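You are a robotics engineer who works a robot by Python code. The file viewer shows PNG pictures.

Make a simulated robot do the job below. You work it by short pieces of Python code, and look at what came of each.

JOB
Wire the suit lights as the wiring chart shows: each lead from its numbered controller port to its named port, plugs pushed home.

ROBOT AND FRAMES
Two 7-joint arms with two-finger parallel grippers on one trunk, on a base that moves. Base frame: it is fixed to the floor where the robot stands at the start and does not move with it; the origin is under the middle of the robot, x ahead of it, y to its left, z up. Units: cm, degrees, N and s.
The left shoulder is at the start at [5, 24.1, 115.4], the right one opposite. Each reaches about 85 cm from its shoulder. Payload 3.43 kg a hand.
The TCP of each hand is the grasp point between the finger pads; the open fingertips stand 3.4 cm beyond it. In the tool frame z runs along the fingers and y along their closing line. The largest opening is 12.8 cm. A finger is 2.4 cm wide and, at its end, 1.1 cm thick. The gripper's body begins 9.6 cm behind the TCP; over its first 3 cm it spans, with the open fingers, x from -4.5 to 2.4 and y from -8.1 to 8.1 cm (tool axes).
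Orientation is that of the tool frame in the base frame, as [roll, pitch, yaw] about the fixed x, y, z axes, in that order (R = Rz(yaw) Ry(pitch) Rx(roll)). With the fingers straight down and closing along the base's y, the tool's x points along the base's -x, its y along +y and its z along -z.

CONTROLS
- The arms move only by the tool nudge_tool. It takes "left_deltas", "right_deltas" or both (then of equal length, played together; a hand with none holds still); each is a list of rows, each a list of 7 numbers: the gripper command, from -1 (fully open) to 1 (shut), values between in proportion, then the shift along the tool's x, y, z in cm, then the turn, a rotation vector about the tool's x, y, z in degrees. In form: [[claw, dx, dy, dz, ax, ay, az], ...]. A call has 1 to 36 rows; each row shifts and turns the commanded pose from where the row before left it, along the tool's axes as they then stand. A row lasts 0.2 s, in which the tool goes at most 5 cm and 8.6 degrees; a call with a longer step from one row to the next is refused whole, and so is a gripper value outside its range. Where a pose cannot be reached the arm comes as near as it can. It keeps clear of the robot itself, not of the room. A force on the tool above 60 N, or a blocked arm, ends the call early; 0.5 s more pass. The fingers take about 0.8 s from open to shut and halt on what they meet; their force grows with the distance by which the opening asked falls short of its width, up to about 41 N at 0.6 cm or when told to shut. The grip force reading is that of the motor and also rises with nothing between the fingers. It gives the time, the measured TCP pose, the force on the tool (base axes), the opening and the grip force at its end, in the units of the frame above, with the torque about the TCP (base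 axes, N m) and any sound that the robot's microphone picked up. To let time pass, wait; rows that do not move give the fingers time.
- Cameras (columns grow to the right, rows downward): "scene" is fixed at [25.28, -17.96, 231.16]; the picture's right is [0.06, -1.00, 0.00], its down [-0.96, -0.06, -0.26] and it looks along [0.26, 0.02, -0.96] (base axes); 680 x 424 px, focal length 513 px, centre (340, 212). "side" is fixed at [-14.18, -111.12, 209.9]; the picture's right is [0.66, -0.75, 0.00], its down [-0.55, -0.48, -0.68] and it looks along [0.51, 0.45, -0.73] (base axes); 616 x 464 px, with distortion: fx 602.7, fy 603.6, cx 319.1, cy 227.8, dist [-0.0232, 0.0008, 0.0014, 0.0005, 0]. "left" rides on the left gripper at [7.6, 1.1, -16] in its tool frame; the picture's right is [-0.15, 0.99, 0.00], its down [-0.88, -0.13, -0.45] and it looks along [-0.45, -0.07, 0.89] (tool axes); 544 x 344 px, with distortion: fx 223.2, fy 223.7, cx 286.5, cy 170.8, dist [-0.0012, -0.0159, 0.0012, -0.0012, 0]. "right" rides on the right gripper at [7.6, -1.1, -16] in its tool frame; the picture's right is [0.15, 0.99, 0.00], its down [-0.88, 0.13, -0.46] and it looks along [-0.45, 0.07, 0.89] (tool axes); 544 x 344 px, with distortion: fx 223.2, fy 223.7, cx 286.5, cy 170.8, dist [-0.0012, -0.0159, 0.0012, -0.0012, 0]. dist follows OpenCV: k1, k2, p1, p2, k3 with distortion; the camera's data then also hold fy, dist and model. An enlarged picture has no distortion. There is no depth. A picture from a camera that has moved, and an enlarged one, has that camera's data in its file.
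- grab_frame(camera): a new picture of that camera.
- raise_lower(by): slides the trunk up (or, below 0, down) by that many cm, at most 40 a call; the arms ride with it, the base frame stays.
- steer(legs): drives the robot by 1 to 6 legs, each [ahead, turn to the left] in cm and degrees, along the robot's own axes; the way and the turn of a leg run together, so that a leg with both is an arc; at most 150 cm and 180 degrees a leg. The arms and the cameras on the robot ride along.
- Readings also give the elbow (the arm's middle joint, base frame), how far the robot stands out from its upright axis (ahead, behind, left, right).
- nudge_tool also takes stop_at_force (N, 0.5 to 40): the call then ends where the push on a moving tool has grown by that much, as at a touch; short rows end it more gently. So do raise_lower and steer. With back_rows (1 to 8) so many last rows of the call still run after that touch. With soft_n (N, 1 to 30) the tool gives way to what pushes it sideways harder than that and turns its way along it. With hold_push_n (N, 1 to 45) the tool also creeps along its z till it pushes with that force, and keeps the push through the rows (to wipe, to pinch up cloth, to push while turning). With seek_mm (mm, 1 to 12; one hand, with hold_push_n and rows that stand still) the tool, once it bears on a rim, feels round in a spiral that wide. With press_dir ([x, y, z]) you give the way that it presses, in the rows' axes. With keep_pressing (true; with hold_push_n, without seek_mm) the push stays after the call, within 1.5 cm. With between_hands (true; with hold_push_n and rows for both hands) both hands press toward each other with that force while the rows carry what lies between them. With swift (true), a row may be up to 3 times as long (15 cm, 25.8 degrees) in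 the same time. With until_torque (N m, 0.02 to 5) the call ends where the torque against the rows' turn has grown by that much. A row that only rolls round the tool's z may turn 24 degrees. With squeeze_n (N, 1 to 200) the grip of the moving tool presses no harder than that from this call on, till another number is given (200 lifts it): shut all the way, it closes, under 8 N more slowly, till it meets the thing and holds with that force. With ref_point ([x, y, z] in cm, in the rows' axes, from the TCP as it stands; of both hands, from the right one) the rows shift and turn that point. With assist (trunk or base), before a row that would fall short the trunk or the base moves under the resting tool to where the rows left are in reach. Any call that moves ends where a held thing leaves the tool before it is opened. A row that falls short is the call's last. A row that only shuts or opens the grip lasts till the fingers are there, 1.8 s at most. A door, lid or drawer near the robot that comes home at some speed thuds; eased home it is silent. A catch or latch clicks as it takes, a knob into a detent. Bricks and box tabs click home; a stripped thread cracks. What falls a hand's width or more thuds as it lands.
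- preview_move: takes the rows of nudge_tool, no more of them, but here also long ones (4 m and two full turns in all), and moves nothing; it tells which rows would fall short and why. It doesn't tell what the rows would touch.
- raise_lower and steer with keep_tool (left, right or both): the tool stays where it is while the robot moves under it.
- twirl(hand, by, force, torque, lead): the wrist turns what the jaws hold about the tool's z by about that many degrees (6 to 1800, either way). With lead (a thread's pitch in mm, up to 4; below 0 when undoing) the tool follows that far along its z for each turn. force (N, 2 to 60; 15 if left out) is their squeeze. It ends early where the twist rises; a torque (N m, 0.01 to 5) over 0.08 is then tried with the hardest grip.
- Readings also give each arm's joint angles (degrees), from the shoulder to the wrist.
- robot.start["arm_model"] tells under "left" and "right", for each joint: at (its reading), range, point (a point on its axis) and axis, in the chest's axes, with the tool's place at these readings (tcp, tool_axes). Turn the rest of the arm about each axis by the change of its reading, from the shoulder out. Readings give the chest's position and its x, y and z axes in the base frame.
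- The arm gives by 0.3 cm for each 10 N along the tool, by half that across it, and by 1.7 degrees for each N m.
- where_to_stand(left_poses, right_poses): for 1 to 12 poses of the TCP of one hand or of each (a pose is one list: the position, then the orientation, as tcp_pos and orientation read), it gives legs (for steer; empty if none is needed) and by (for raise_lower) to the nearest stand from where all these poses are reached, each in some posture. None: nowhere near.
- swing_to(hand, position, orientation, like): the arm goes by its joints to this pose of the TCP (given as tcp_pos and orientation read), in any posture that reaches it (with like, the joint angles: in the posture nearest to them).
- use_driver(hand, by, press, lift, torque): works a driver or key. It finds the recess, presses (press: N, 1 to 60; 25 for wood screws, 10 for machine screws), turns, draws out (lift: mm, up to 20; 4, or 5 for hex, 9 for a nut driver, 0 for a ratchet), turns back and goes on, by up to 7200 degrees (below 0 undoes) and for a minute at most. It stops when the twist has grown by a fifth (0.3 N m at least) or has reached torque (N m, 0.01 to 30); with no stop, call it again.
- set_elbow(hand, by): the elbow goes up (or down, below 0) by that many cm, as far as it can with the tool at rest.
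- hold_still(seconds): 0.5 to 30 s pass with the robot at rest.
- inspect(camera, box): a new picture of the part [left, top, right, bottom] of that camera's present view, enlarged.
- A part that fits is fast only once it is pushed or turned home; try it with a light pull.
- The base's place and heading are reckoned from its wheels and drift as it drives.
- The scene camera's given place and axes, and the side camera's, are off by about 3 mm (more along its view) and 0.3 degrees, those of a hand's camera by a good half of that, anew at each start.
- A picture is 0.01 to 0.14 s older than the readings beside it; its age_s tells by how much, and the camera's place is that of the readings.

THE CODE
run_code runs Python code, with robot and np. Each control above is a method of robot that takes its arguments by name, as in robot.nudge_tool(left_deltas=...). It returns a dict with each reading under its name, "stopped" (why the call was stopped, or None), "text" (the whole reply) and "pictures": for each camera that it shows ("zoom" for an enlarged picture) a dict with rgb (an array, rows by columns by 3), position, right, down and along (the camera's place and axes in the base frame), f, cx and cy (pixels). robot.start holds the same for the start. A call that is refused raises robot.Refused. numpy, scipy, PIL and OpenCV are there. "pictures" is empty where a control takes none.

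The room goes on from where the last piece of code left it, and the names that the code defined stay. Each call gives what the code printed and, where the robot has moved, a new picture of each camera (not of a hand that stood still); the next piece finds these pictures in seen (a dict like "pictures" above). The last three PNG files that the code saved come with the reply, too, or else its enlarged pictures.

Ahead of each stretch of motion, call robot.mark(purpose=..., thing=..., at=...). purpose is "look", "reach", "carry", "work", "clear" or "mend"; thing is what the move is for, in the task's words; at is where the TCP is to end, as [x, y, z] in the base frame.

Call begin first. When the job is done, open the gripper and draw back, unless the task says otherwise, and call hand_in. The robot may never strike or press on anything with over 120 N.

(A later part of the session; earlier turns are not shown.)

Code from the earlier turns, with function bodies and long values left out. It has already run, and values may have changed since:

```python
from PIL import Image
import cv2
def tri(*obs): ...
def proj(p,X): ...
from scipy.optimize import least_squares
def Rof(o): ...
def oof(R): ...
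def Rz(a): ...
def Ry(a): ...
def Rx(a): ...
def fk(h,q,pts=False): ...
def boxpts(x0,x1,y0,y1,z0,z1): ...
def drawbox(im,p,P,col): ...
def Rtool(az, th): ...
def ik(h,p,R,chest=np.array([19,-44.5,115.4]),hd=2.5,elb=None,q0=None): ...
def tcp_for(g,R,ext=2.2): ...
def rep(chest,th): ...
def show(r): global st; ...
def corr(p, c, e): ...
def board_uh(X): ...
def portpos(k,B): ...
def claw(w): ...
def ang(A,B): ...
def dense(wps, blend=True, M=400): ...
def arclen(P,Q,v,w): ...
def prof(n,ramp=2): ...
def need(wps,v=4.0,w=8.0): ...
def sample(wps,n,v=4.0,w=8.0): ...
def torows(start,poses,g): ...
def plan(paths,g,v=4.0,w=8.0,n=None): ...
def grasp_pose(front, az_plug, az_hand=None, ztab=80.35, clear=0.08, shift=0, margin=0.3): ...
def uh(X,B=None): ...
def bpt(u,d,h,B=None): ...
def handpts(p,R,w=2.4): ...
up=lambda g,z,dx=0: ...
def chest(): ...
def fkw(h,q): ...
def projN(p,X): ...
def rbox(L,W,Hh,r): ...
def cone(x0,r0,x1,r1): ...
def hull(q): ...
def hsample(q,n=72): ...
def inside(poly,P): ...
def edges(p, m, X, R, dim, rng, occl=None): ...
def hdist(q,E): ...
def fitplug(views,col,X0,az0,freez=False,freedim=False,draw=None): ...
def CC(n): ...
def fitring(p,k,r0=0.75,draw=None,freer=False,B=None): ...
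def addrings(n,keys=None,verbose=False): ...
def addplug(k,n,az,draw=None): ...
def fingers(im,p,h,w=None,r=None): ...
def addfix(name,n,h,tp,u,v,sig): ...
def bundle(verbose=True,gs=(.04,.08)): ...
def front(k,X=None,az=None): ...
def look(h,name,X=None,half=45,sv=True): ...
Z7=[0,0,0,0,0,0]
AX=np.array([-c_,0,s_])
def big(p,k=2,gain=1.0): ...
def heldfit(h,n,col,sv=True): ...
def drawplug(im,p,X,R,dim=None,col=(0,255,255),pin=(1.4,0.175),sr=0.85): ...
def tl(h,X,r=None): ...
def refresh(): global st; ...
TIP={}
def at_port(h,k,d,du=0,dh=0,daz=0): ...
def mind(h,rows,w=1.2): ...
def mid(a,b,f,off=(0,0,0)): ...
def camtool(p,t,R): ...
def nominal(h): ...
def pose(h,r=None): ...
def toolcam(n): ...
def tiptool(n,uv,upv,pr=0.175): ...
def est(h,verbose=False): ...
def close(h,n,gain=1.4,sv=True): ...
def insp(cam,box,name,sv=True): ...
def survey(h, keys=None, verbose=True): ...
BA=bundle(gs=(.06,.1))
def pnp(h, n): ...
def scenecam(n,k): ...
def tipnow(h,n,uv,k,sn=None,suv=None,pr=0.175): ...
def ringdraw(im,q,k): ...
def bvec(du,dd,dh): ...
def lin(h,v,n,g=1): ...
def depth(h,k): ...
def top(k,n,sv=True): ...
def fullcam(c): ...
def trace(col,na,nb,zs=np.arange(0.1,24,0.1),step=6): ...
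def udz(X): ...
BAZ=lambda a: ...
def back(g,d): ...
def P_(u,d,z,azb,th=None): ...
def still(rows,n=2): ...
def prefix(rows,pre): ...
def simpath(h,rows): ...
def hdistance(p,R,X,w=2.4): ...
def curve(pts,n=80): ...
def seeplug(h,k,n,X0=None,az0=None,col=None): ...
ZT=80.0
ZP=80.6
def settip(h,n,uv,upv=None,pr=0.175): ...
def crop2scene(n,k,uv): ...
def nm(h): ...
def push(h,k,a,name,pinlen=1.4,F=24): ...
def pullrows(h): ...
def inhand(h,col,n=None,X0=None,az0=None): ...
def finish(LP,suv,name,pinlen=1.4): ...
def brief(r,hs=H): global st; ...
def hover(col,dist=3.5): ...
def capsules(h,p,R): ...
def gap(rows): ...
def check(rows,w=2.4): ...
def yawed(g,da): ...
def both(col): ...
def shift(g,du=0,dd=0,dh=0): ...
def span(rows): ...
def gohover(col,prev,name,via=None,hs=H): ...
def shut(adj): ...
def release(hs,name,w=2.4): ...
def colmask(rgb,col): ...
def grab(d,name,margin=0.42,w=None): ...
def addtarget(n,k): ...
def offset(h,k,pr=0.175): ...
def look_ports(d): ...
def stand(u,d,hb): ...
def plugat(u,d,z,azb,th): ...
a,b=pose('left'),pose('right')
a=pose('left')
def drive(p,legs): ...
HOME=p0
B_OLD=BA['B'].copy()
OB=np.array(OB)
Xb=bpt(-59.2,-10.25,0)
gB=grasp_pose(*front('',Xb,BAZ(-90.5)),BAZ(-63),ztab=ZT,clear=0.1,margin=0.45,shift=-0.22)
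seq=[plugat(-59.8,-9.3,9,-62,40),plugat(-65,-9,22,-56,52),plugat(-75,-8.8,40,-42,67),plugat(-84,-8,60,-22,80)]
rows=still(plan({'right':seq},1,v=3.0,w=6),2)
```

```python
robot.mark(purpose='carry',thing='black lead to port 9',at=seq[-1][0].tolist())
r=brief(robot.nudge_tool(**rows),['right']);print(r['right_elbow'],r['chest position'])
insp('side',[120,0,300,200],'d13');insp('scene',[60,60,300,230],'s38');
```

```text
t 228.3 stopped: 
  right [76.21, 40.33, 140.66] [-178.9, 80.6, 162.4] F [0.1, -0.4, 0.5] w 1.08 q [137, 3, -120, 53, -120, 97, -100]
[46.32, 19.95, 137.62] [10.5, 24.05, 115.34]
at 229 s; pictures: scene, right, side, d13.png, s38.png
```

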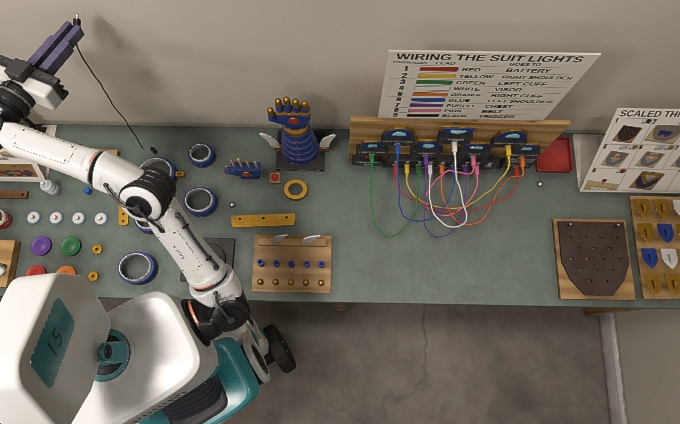

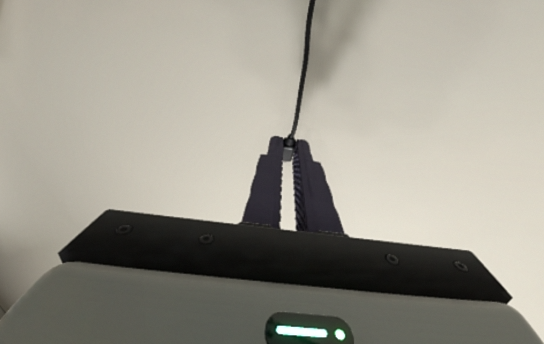

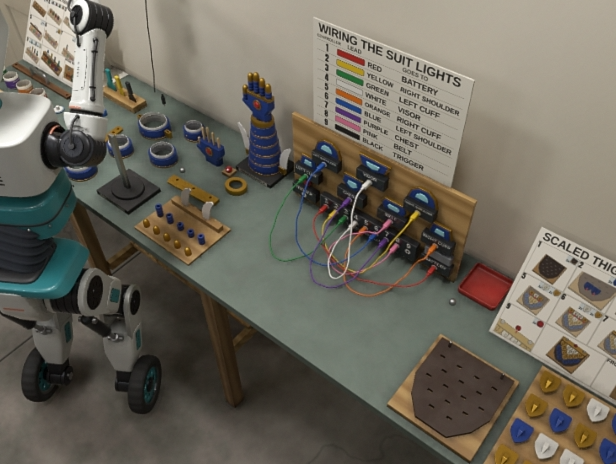

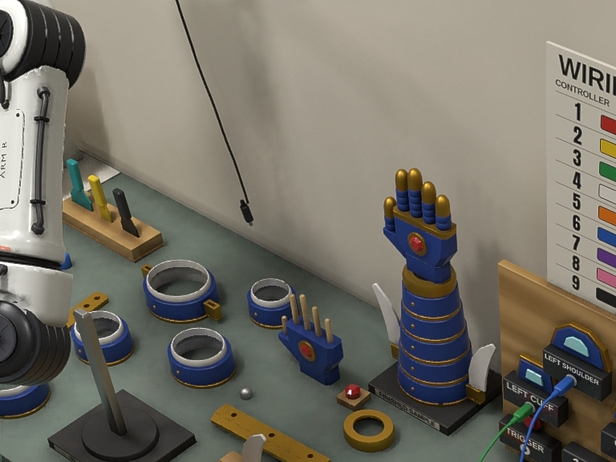

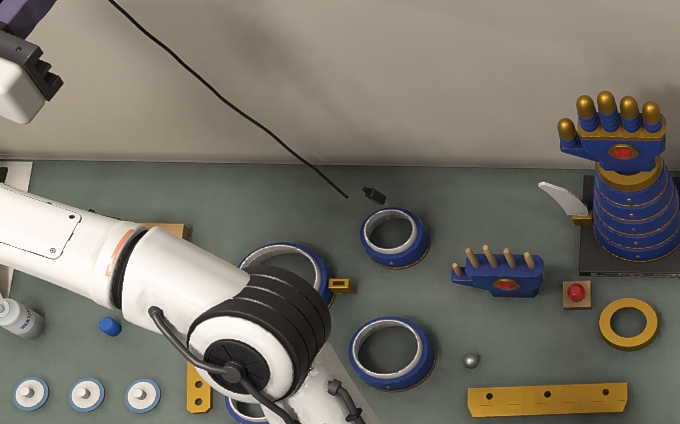

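```python
import inspect as _I
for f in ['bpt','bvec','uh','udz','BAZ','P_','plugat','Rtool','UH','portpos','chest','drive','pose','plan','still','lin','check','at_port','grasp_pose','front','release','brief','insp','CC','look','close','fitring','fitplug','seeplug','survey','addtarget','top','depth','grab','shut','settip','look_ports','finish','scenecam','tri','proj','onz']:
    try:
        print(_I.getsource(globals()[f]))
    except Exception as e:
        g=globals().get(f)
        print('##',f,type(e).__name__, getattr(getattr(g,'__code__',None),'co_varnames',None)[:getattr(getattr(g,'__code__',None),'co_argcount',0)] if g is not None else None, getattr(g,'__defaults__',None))
print(BA.keys()); print(HOME)
a=robot.grab_frame(camera='scene'); b=robot.grab_frame(camera='side')
from PIL import Image
Image.fromarray(a['pictures']['scene']['rgb']).resize((1360,848)).save('s.png')
Image.fromarray(b['pictures']['side']['rgb']).resize((1232,928)).save('d.png')
```

```text
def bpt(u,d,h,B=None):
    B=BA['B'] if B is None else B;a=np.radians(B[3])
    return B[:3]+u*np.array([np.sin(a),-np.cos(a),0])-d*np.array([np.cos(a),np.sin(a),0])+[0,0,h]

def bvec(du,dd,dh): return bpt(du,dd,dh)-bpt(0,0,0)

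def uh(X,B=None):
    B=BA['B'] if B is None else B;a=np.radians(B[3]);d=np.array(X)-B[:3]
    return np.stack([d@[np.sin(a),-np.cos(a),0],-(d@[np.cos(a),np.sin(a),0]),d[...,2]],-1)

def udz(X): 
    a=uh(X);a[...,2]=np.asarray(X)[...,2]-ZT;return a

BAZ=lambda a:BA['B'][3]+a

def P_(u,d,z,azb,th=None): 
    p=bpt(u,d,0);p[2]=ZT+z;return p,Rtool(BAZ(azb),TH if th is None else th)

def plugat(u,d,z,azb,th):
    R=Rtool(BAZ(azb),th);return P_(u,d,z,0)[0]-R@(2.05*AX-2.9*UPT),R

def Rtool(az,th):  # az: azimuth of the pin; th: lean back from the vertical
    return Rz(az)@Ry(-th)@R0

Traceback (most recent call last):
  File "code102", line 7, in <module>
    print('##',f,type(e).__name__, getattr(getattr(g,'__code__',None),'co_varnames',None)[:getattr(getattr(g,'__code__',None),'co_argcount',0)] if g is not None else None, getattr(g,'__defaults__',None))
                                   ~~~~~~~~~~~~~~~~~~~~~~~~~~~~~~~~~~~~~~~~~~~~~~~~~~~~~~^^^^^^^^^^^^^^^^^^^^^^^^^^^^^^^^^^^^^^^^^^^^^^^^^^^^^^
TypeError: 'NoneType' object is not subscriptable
at 229 s; pictures: none, as the robot has not moved
```

```python
print(BA.keys()); print(HOME)
a=robot.grab_frame(camera='scene'); b=robot.grab_frame(camera='side')
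from PIL import Image
Image.fromarray(a['pictures']['scene']['rgb']).resize((1360,848)).save('s.png')
Image.fromarray(b['pictures']['side']['rgb']).resize((1232,928)).save('d.png')
```

```text
## UH {'TRIGGER': (-22.5, -0.3), 'LCUFF': (-21.5, 7.7), 'LSH': (-15, 15.7), 'CHEST': (-6, 7.7), 'VISOR': (0, 17.7), 'BELT': (7.5, 7.7), 'RSH': (15, 15.7), 'RCUFF': (21.5, 7.7), 'BATTERY': (22.5, -0.3), '1': (-14.0, 0), '2': (-10.5, 0), '3': (-7.0, 0), '4': (-3.5, 0), '5': (0.0, 0), '6': (3.5, 0), '7': (7.0, 0), '8': (10.5, 0), '9': (14.0, 0)}
dict_keys(['B', 'zp', 'odo', 'scene', 'side', 'left', 'right', 'pl', 'g', 'cam'])
(np.float64(-3.2797617781587403), np.float64(64.3152813771147), np.float64(-1.7192863764297128))
at 233 s; pictures: s.png, d.png
```

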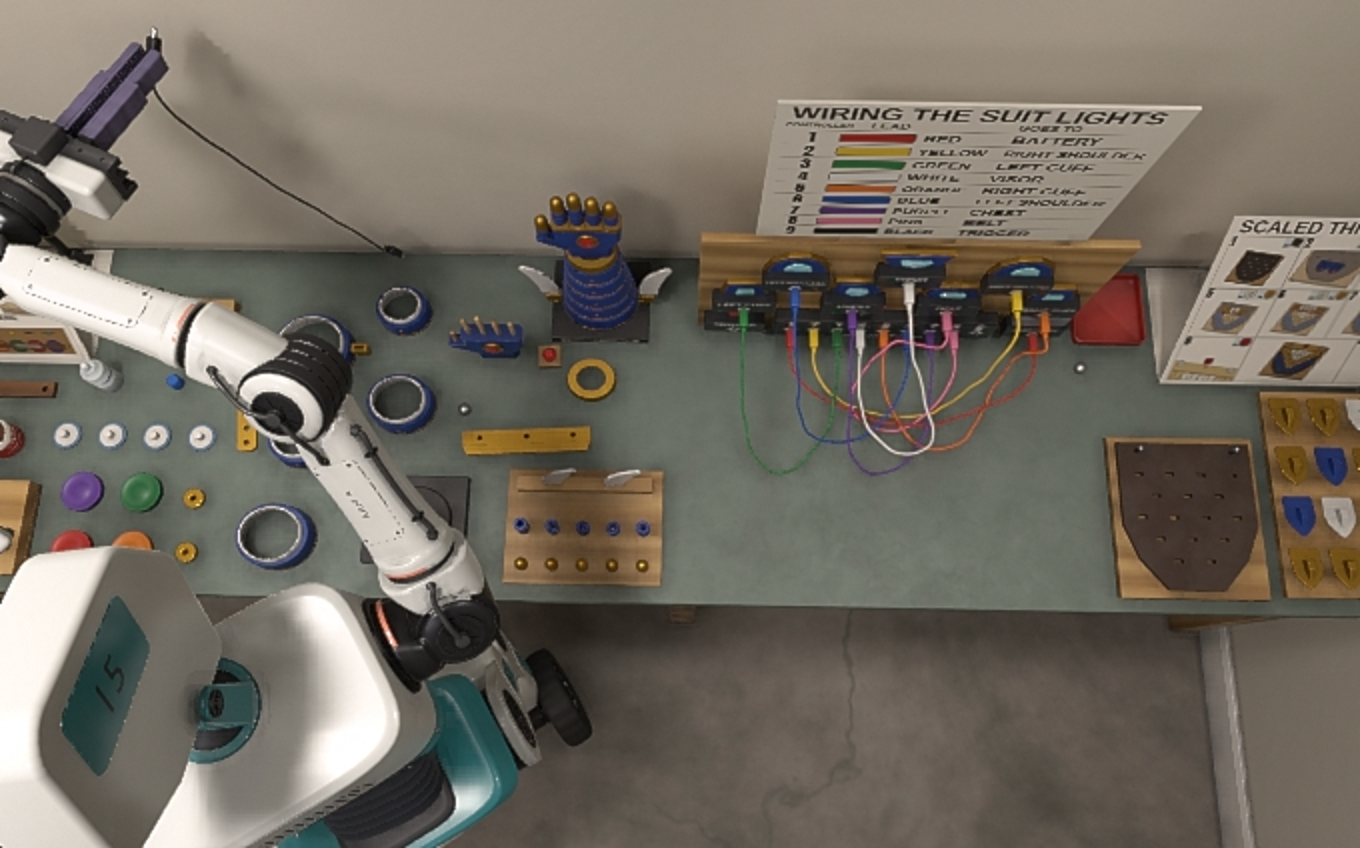

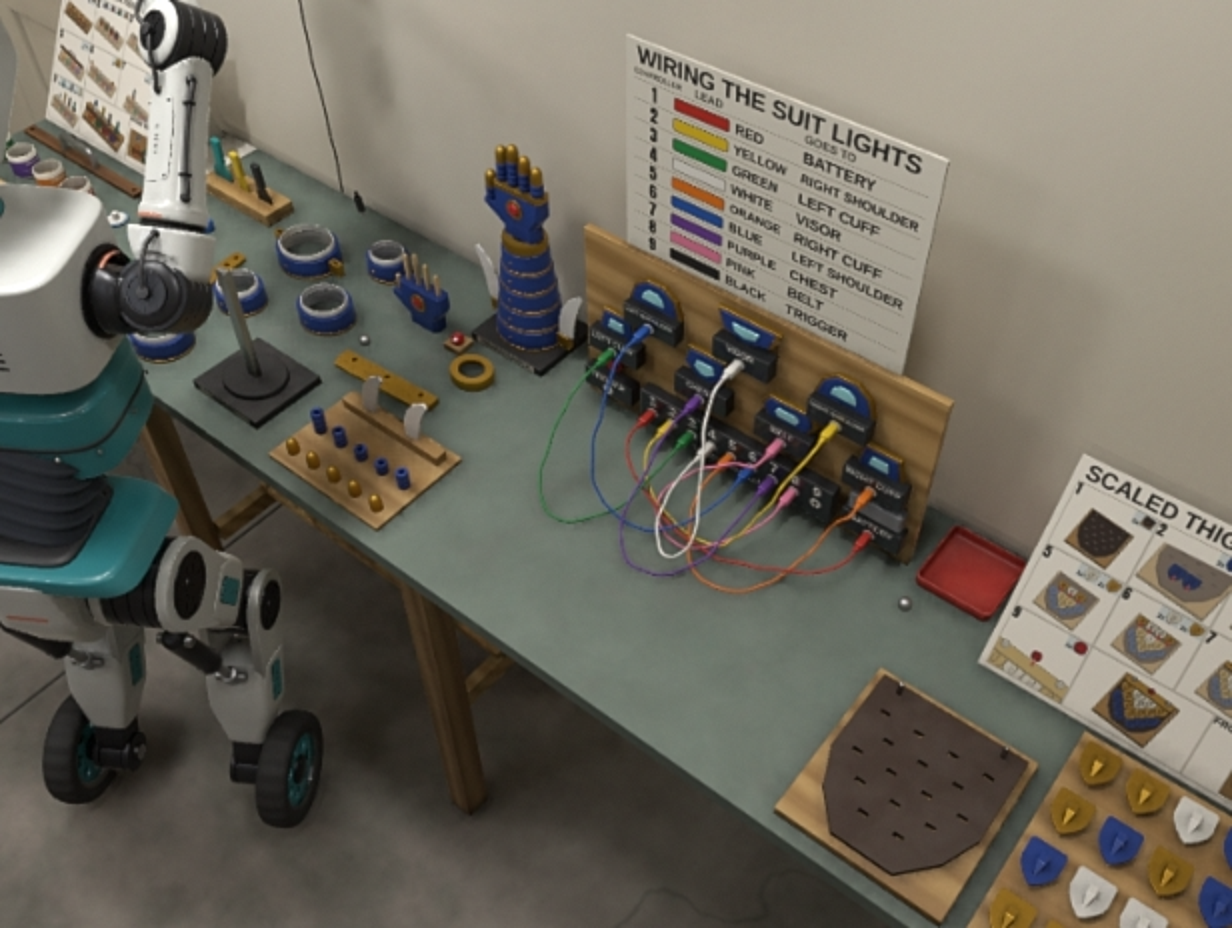

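```python
ims=[]
for i in range(4):
    a=insp('scene',[160,95,240,145],'sw_a%d'%i,False);b=insp('side',[140,65,220,125],'sw_b%d'%i,False)
    ims.append(np.hstack([cv2.resize(a['rgb'],(480,300)),cv2.resize(b['rgb'],(400,300))]))
Image.fromarray(np.vstack(ims)).save('o.png')
print(pose('right')[0], udz(pose('right')[0]), chest(), udz(chest()[0]))
```

```text
[ 76.29406299  40.35696461 140.67962357] [-85.58370741  -4.56500683  60.67962357] (array([ 10.5 ,  24.05, 115.34]), np.float64(35.044122618378594)) [-73.02596765  62.04639604  35.34      ]
at 239 s; pictures: o.png
```

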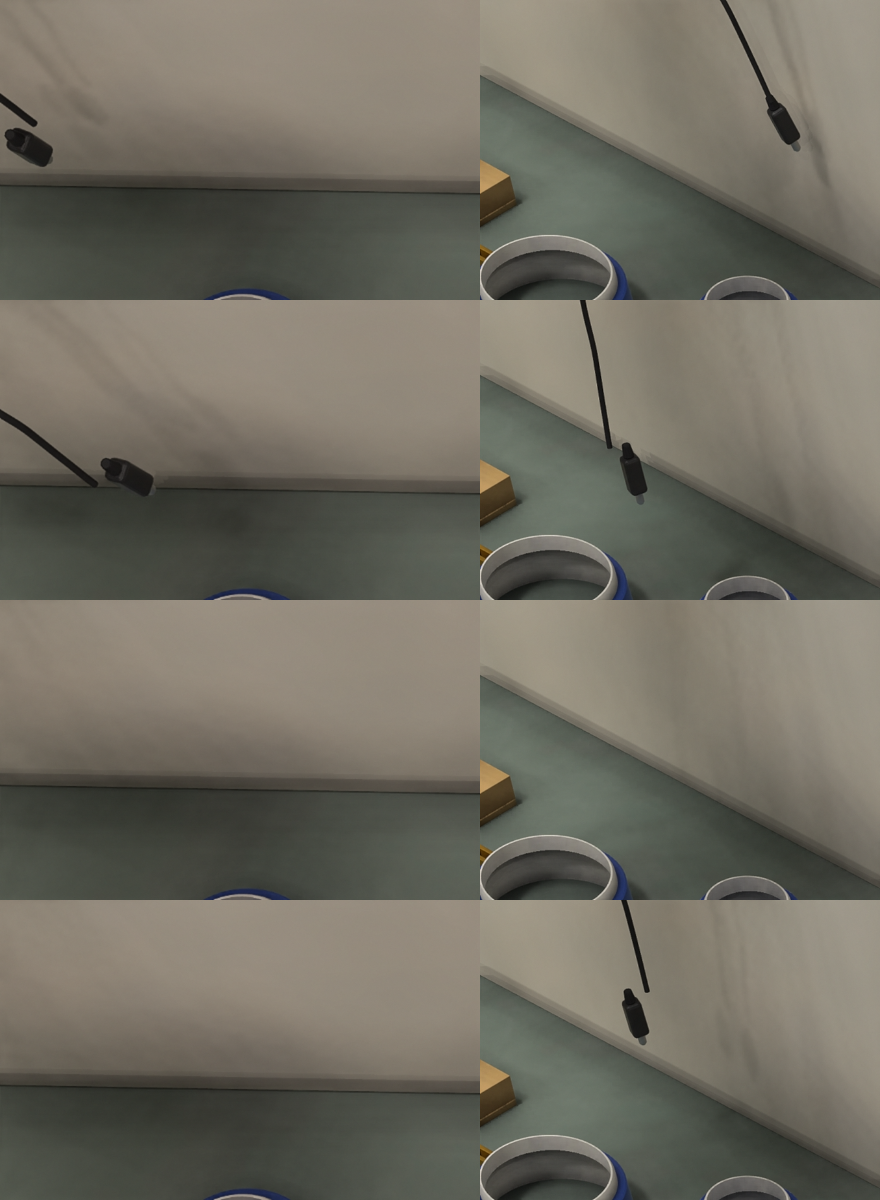

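```python
r=robot.hold_still(seconds=20);brief(r,['right'])
acc=None
for i in range(8):
    p=robot.grab_frame(camera='scene')['pictures']['scene']['rgb'][0:170,40:280]
    acc=p if acc is None else np.minimum(acc,p)
Image.fromarray(acc).resize((960,680),Image.BICUBIC).save('o.png')
c,hd=chest();cu=udz(c);hb=hd-BA['B'][3]
def rel(ah,rt):
    a=np.radians(hb);return cu[0]-ah*np.sin(a)+rt*np.cos(a),cu[1]-ah*np.cos(a)-rt*np.sin(a)
for ah,rt,z,az,th in [(40,12,72,hb+30,80),(40,12,72,hb+60,80),(38,5,72,hb+60,70),(38,0,72,hb+75,80),(42,10,72,hb+45,65),(45,15,74,hb,80)]:
    u,d=rel(ah,rt);g=plugat(u,d,z,az,th);rows=plan({'right':[g]},1,v=3,w=7)
    print((ah,rt,z,round(az-hb),th),np.round([u,d],1),len(rows['right_deltas']),robot.preview_move(**rows)['text'][:300])
```

```text
t 263.1 stopped: 
  right [76.22, 40.3, 140.62] [-178.8, 80.5, 162.4] F [0.5, -0.3, -0.6] w 1.08 q [137, 3, -120, 53, -120, 97, -100]
(40, 12, 72, 30, 80) [-83.9  21.7] 14 every row is in reach
(40, 12, 72, 60, 80) [-83.9  21.7] 19 every row is in reach
(38, 5, 72, 60, 70) [-88.8  27.1] 19 every row is in reach
(38, 0, 72, 75, 80) [-93.1  29.8] 21 every row is in reach
(42, 10, 72, 45, 65) [-86.7  21.1] 17 every row is in reach
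(45, 15, 74, 0, 80) [-84.   15.9] 12 every row is in reach
at 263 s; pictures: scene, side, o.png
```

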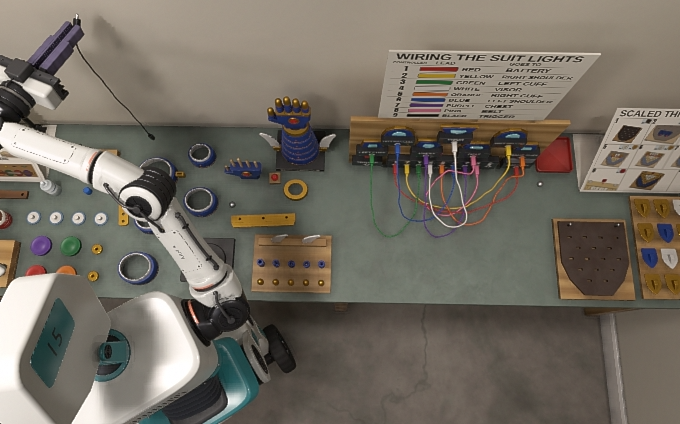

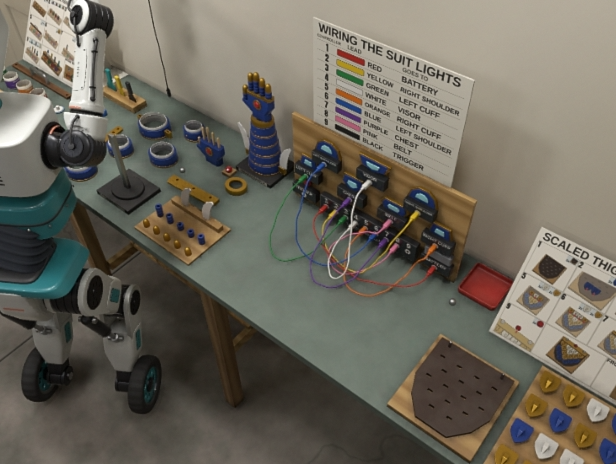

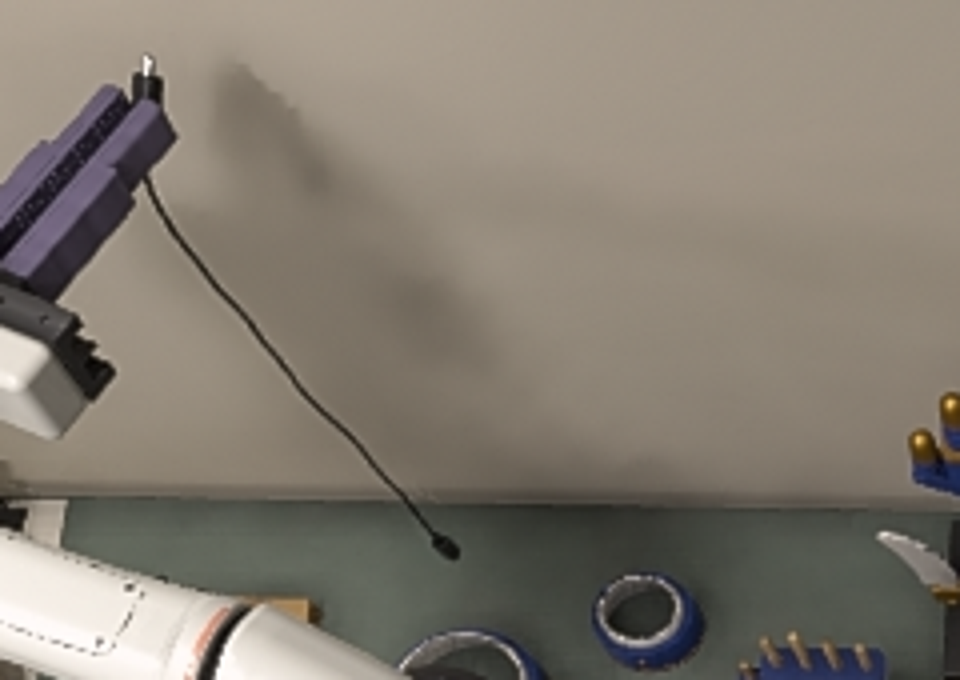

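```python
u,d=rel(40,10);g=plugat(u,d,69,hb+20,80);print(u,d)
rows=plan({'right':[g]},1,v=3,w=7,n=14);print(robot.preview_move(**rows)['text'])
e=drive((cu[0],cu[1],hb),[[-8,48.5],[-76,0],[21,-82]])
robot.mark(purpose='carry',thing='black lead, to the wiring board',at=g[0].tolist())
brief(robot.nudge_tool(**rows),['right'])
a=np.radians(e[2]);ue,de=e[0]-38*np.sin(a)+10*np.cos(a),e[1]-38*np.cos(a)-10*np.sin(a)
robot.mark(purpose='carry',thing='black lead, to the wiring board',at=P_(ue,de,69,0)[0].tolist())
r=brief(robot.steer(legs=[[-8,48.5],[-76,0]]))
c,hd=chest();print(udz(c),hd-BA['B'][3])
```

```text
-85.60596686360905 22.791155497185155
every row is in reach
[-66.6  66.4  80.3]
[ 8.3 79.2 80.3]
[-3.9 64.3 -1.7]
t 266.2 stopped: 
  right [46.88, 35.63, 149.98] [179.0, 80.0, -125.9] F [0.4, -0.1, 0.2] w 1.08 q [152, 43, -72, 105, -91, 82, -124]
t 272.9 stopped: 
  left [-16.98, -14.11, 112.12] [179.4, 37.7, -72.9] F [0.1, -0.3, 0.7] w 2.45 q [137, 47, -104, 131, -89, 94, -80]
  right [15.69, -21.45, 149.89] [178.9, 79.9, -75.4] F [-0.1, -0.2, -0.1] w 1.08 q [152, 43, -72, 105, -91, 82, -124]
[ 7.34797437 75.3858992  35.18      ] 82.58717587247271
at 273 s; pictures: scene, right, left, side
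```

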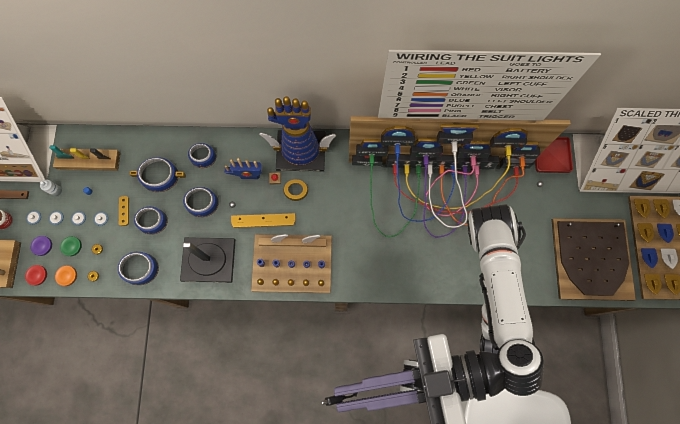

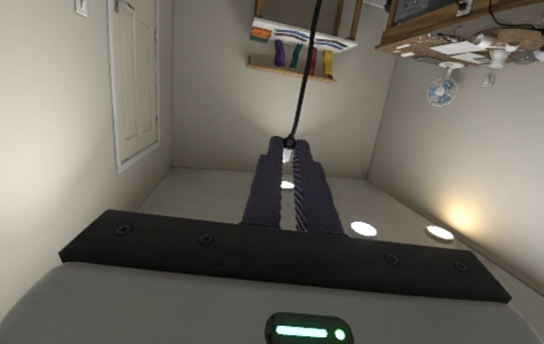

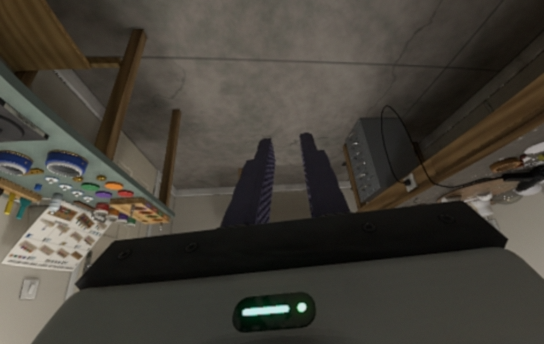

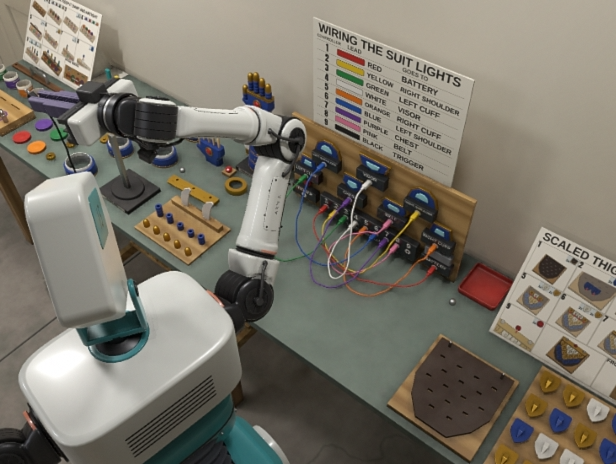

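```python
a=insp('scene',[300,370,390,424],'dr_a');b=insp('side',[10,70,100,138],'dr_b')
t,R=pose('right');T=t+R@(TIP['right']-0.275*AX)
To=bpt(*uh(T),B_OLD)
print('expected',projN(CC('dr_a'),To),projN(CC('dr_b'),To),a['rgb'].shape,b['rgb'].shape)
```

```text
expected [141.71641034 185.59982843] [145.36142251 106.57010059] (424, 680, 3) (462, 616, 3)
at 278 s; pictures: dr_a.png, dr_b.png
```

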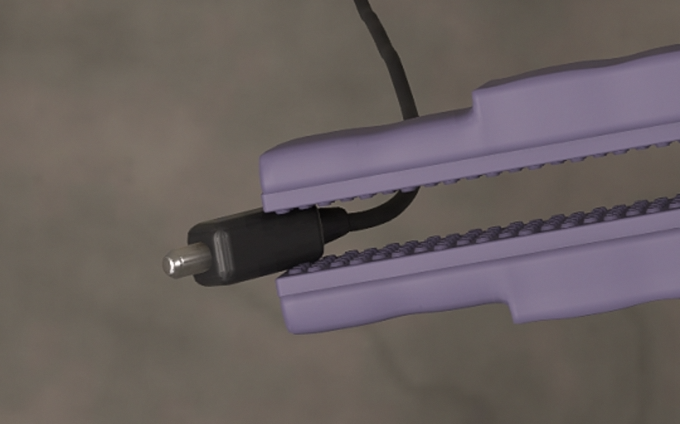

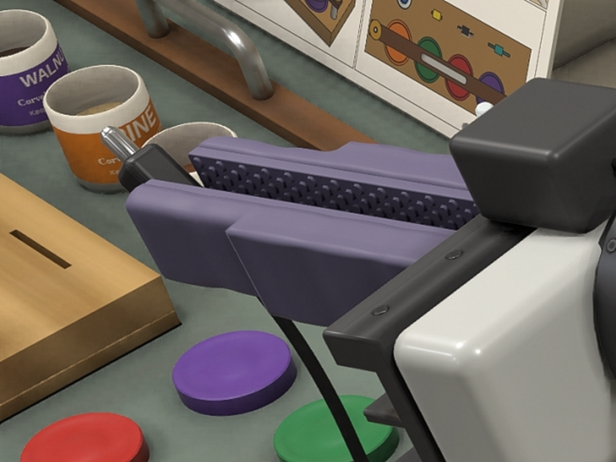

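```python
X,e=tri((CC('dr_a'),173,265),(CC('dr_b'),111,137));print(uh(X,B_OLD),uh(T),e,uh(X,B_OLD)-uh(T))
# heading check: finger direction in the scene picture
def sh(hd_err):
    pass
for n,uvs in [('dr_a',[(173,265)])]: pass
# landmark for heading: the left hand camera sees the table's edge and the rings on it
insp('left',[0,60,272,232],'lf')
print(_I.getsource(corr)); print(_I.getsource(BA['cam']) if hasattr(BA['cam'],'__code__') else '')
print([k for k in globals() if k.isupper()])
```

```text
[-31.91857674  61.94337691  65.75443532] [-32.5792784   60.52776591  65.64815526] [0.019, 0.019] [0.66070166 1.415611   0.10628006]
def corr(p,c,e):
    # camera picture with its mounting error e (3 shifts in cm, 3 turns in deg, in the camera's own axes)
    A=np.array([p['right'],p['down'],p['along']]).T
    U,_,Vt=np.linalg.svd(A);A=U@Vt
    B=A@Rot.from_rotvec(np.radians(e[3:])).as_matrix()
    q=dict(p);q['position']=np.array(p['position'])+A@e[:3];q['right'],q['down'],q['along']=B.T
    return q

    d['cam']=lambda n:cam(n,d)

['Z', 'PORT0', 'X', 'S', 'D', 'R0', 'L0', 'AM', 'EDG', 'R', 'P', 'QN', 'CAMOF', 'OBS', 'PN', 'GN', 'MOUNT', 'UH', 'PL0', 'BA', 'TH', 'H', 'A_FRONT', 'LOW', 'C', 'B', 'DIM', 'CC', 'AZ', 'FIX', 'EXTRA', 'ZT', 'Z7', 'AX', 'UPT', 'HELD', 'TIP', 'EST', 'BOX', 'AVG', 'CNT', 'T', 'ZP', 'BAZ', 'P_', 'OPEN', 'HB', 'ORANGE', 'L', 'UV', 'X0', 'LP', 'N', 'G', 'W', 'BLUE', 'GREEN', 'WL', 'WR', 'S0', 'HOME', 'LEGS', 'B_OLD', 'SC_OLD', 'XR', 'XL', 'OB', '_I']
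at 281 s; pictures: lf.png
```

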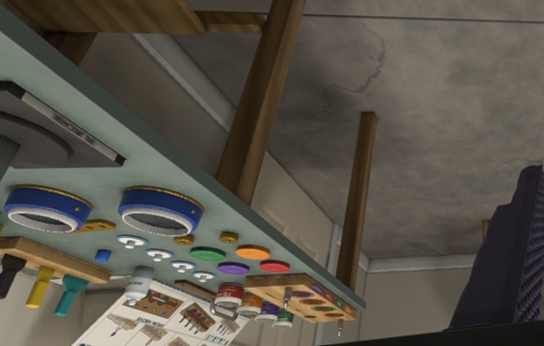

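```python
dd=uh(X,B_OLD)-uh(T);BA['B']=BA['B'].copy();BA['B'][:3]-=bvec(dd[0],dd[1],0)
c,hd=chest();cu=udz(c);hb=hd-BA['B'][3];print(cu,hb)
e=drive((cu[0],cu[1],hb),[[17.5,-hb-0.5]])
robot.mark(purpose='carry',thing='black lead, to the wiring board',at=P_(e[0]+10,e[1]-38,70,0)[0].tolist())
r=brief(robot.steer(legs=[[17.5,float(-hb-0.5)]]))
c,hd=chest();print(udz(c),hd-BA['B'][3])
```

```text
[ 8.00867603 76.8015102  35.18      ] 82.58717587247271
[-2.5 64.7 -0.5]
t 285.8 stopped: 
  left [54.9, -24.93, 112.03] [179.3, 37.6, -159.5] F [-0.2, 0.6, 0.7] w 2.45 q [137, 47, -104, 131, -89, 94, -80]
  right [49.41, -58.06, 149.89] [178.8, 79.9, -162.0] F [-0.3, 0.9, -0.6] w 1.08 q [152, 43, -72, 105, -91, 82, -124]
[-2.0573403  64.78264522 35.3       ] -4.00027117612598
at 286 s; pictures: scene, right, left, side
```

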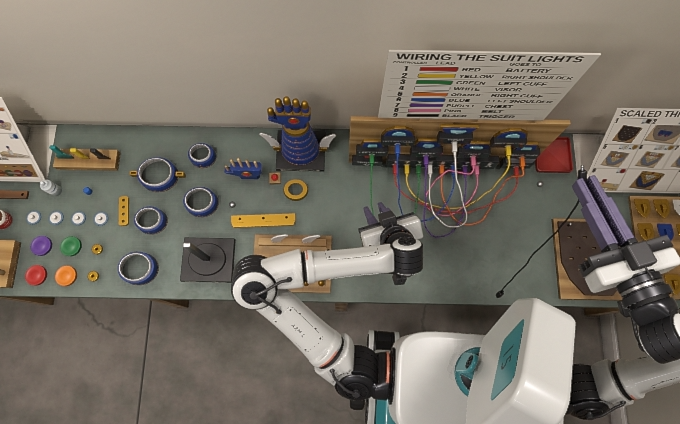

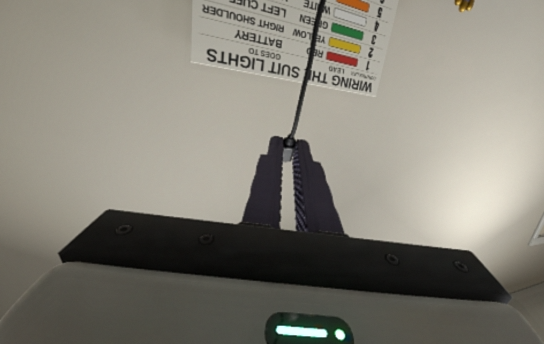

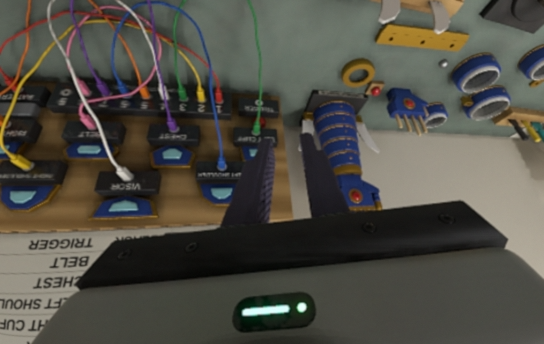

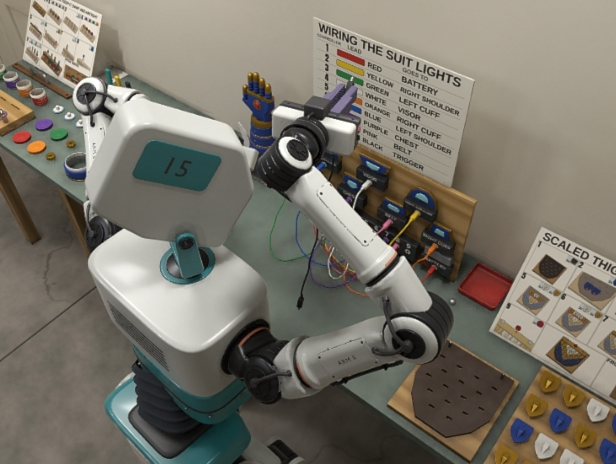

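```python
r=robot.hold_still(seconds=15);brief(r,[])
a=insp('left',[215,75,305,132],'rg_T');b=insp('left',[20,75,110,132],'rg_9');c=insp('scene',[545,150,625,200],'rg_s')
print(projN(CC('rg_T'),portpos('TRIGGER',BA['B'])),projN(CC('rg_9'),portpos('9',BA['B'])))
t,R=pose('right');T=t+R@(TIP['right']-0.275*AX);print(projN(CC('rg_s'),bpt(*uh(T),B_OLD)))
```

```text
t 304.7 stopped: 
[288.96661223 154.67598781] [311.48813059 112.59551227]
[344.34367244 119.87482962]
at 305 s; pictures: scene, side, rg_T.png, rg_9.png, rg_s.png
```

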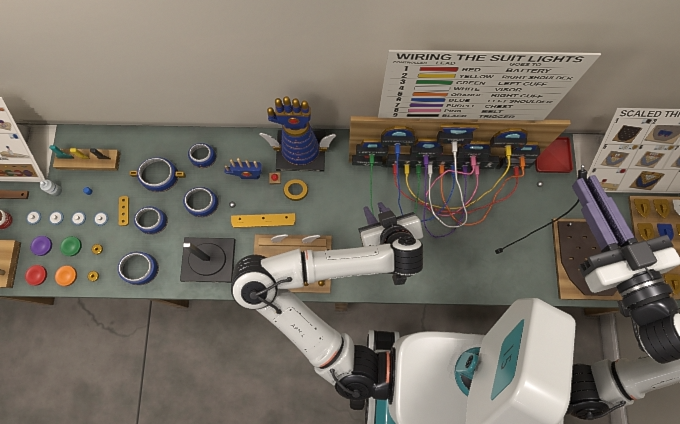

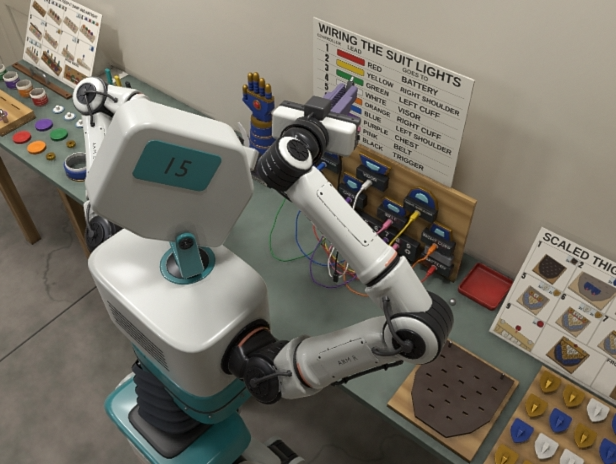

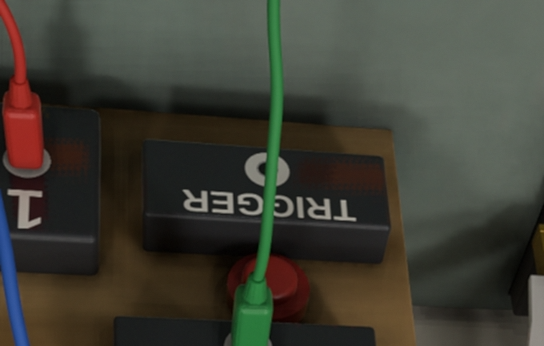

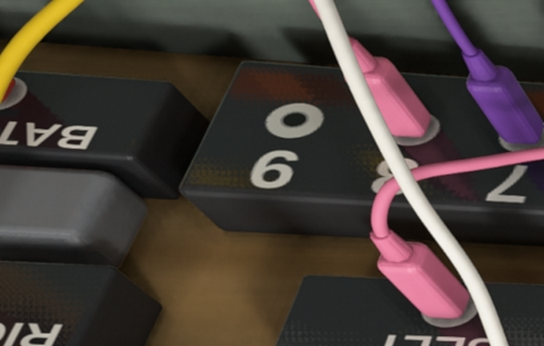

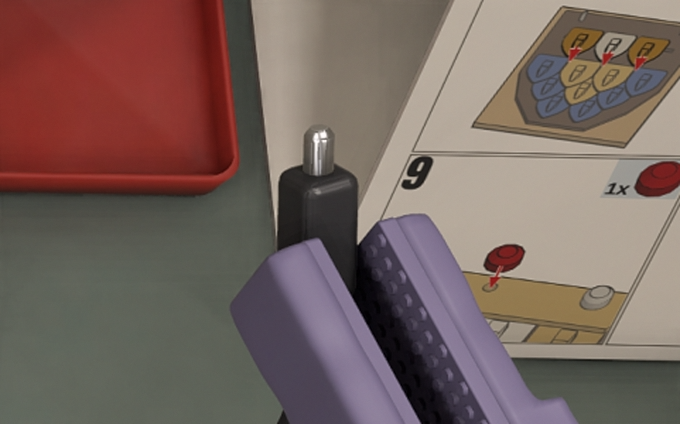

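```python
NEWOBS=[('TRIGGER','rg_T',267,168),('9','rg_9',294,120),('1','rg_T',27,160)]
def fitB(obs,B0):
    def f(x):
        B=np.array([x[0],x[1],B0[2],x[2]]);return np.concatenate([projN(CC(o[1]),portpos(o[0],B))-o[2:4] for o in obs])
    s=least_squares(f,B0[[0,1,3]]);print(s.fun.round(1));return np.array([s.x[0],s.x[1],B0[2],s.x[2]])
BA['B']=fitB(NEWOBS,BA['B']);print(BA['B'])
for n,k in [('rg_T','TRIGGER'),('rg_9','9')]:
    o=fitring(CC(n),k,freer=True);print(k,o and (o['duh'].round(2),o['r'],o['n'],o['uv']))
if 'CAM_OLD' not in globals(): CAM_OLD=BA['cam']
def camnew(n):
    p=dict(CAM_OLD(n));Rr=Rz(BA['B'][3]-B_OLD[3]);p['position']=bpt(*uh(p['position'],B_OLD))
    for k in('right','down','along'): p[k]=Rr@p[k]
    return p
BA['cam']=camnew
print(projN(CC('rg_s'),T),'seen 319,139')
c,hd=chest();print(udz(c),hd-BA['B'][3],udz(pose('right')[0]),udz(pose('left')[0]))
insp('scene',[352,125,465,196],'v1');insp('scene',[440,125,553,196],'v2');insp('scene',[350,130,560,300],'v3')
```

```text
[ 0.   0.9  0.5 -0.2 -0.6 -1. ]
[ 78.54735115 -45.30679899  85.06005518   2.62782657]
TRIGGER (array([0.01, 0.02]), np.float64(0.819328596072712), 37, array([266.75842196, 169.23128807]))
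9 (array([0.01, 0.01]), np.float64(0.8105184139310263), 48, array([294.13898432, 120.0692114 ]))
[322.71375457 140.99305009] seen 319,139
[-2.08473129 65.34048077 35.3       ] -3.3956208410866897 [11.42848276 29.53261935 69.96003932] [-21.40212579  22.67405868  32.10123217]
at 305 s; pictures: v1.png, v2.png, v3.png
```

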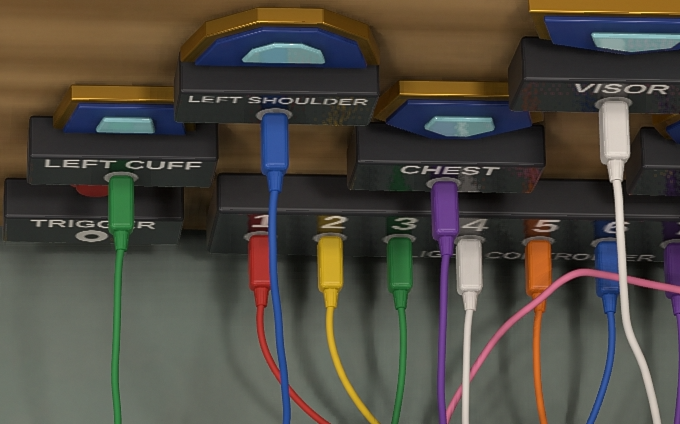

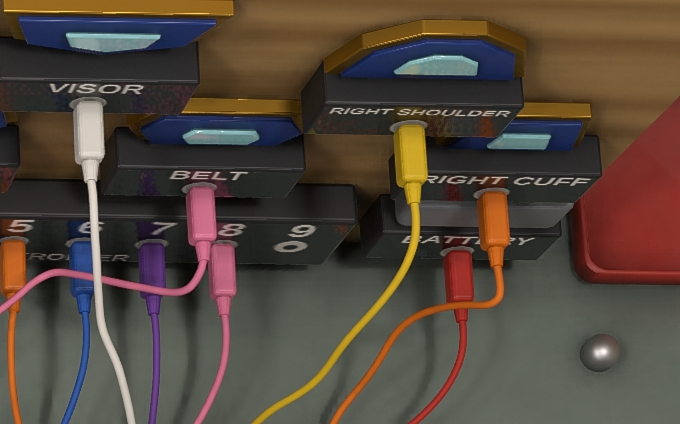

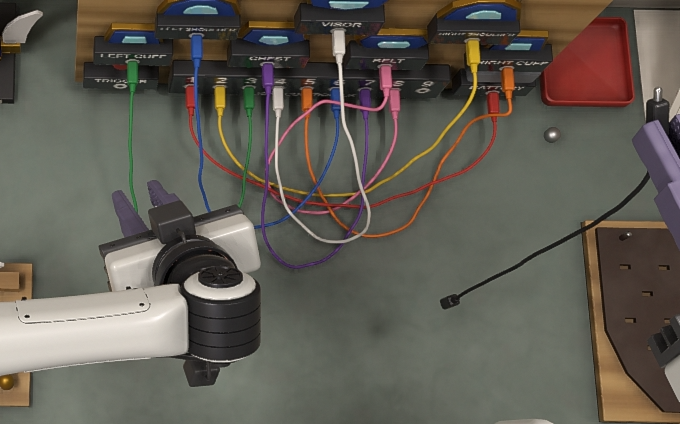

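```python
import types
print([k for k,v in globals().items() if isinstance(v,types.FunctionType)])
for k in ['BLUE','GREEN','ORANGE']: print(k,np.round(globals()[k],1)[::max(1,len(globals()[k])//12)].tolist())
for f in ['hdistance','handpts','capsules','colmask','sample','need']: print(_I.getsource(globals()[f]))
insp('side',[330,200,470,305],'sd1');insp('left',[0,0,272,172],'lf2')
```

```text
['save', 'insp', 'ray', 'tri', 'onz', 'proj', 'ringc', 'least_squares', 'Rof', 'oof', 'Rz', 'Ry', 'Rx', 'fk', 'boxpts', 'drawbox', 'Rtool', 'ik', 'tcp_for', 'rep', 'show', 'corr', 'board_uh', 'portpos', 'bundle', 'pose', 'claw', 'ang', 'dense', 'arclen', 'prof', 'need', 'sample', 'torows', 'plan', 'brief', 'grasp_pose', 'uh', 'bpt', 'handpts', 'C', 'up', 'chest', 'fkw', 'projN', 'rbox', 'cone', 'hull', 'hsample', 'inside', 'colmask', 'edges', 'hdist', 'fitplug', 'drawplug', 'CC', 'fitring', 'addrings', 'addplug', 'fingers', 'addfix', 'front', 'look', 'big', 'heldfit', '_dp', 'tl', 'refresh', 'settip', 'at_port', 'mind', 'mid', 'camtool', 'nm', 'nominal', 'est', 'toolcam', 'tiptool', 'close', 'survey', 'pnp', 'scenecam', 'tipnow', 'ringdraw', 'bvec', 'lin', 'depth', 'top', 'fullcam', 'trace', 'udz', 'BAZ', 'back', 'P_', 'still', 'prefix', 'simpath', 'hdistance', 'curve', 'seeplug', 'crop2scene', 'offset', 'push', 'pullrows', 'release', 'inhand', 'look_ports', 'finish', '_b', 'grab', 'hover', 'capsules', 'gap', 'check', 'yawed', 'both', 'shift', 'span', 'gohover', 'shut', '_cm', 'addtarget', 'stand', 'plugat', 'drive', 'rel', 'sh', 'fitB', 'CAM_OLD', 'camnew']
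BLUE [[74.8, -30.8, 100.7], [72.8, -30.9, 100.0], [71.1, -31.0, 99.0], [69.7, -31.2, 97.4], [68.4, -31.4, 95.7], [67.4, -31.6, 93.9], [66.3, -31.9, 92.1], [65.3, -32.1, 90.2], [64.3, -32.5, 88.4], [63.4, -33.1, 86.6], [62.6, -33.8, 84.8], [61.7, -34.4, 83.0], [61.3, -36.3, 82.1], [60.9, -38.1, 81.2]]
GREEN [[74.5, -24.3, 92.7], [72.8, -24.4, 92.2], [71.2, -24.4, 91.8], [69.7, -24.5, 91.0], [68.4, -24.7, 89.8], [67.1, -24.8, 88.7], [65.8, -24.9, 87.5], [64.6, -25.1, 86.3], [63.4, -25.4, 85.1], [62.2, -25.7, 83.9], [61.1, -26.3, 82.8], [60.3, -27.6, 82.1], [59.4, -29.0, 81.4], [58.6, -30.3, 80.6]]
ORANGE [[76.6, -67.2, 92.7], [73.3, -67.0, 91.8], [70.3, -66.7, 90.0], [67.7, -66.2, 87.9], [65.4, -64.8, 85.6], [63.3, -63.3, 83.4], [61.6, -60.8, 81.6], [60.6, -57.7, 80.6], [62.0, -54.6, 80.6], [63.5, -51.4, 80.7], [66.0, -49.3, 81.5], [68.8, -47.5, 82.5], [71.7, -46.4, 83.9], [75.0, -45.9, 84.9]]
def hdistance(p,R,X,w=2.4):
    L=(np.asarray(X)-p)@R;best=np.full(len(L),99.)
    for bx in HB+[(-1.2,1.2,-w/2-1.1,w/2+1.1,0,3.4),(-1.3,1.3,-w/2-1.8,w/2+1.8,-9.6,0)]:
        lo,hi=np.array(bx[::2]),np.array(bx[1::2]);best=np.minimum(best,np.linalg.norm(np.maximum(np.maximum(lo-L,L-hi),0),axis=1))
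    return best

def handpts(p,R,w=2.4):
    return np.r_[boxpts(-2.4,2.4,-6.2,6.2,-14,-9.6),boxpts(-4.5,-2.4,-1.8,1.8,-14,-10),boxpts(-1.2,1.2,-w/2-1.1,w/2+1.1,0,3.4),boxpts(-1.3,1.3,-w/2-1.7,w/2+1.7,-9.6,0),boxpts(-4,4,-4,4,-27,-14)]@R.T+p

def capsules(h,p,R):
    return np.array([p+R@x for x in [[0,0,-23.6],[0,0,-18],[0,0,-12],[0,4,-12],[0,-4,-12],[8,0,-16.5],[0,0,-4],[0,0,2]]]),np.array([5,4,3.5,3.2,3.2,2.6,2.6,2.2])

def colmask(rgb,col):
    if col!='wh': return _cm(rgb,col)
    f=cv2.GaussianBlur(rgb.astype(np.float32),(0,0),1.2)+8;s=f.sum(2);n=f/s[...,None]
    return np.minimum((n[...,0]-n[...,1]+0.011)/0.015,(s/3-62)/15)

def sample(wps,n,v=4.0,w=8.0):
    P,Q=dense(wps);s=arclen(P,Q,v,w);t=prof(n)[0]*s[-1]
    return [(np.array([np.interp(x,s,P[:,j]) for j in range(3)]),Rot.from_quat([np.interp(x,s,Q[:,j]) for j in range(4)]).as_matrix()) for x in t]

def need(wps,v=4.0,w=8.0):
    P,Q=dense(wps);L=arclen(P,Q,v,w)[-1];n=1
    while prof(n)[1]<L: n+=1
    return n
at 305 s; pictures: sd1.png, lf2.png
```

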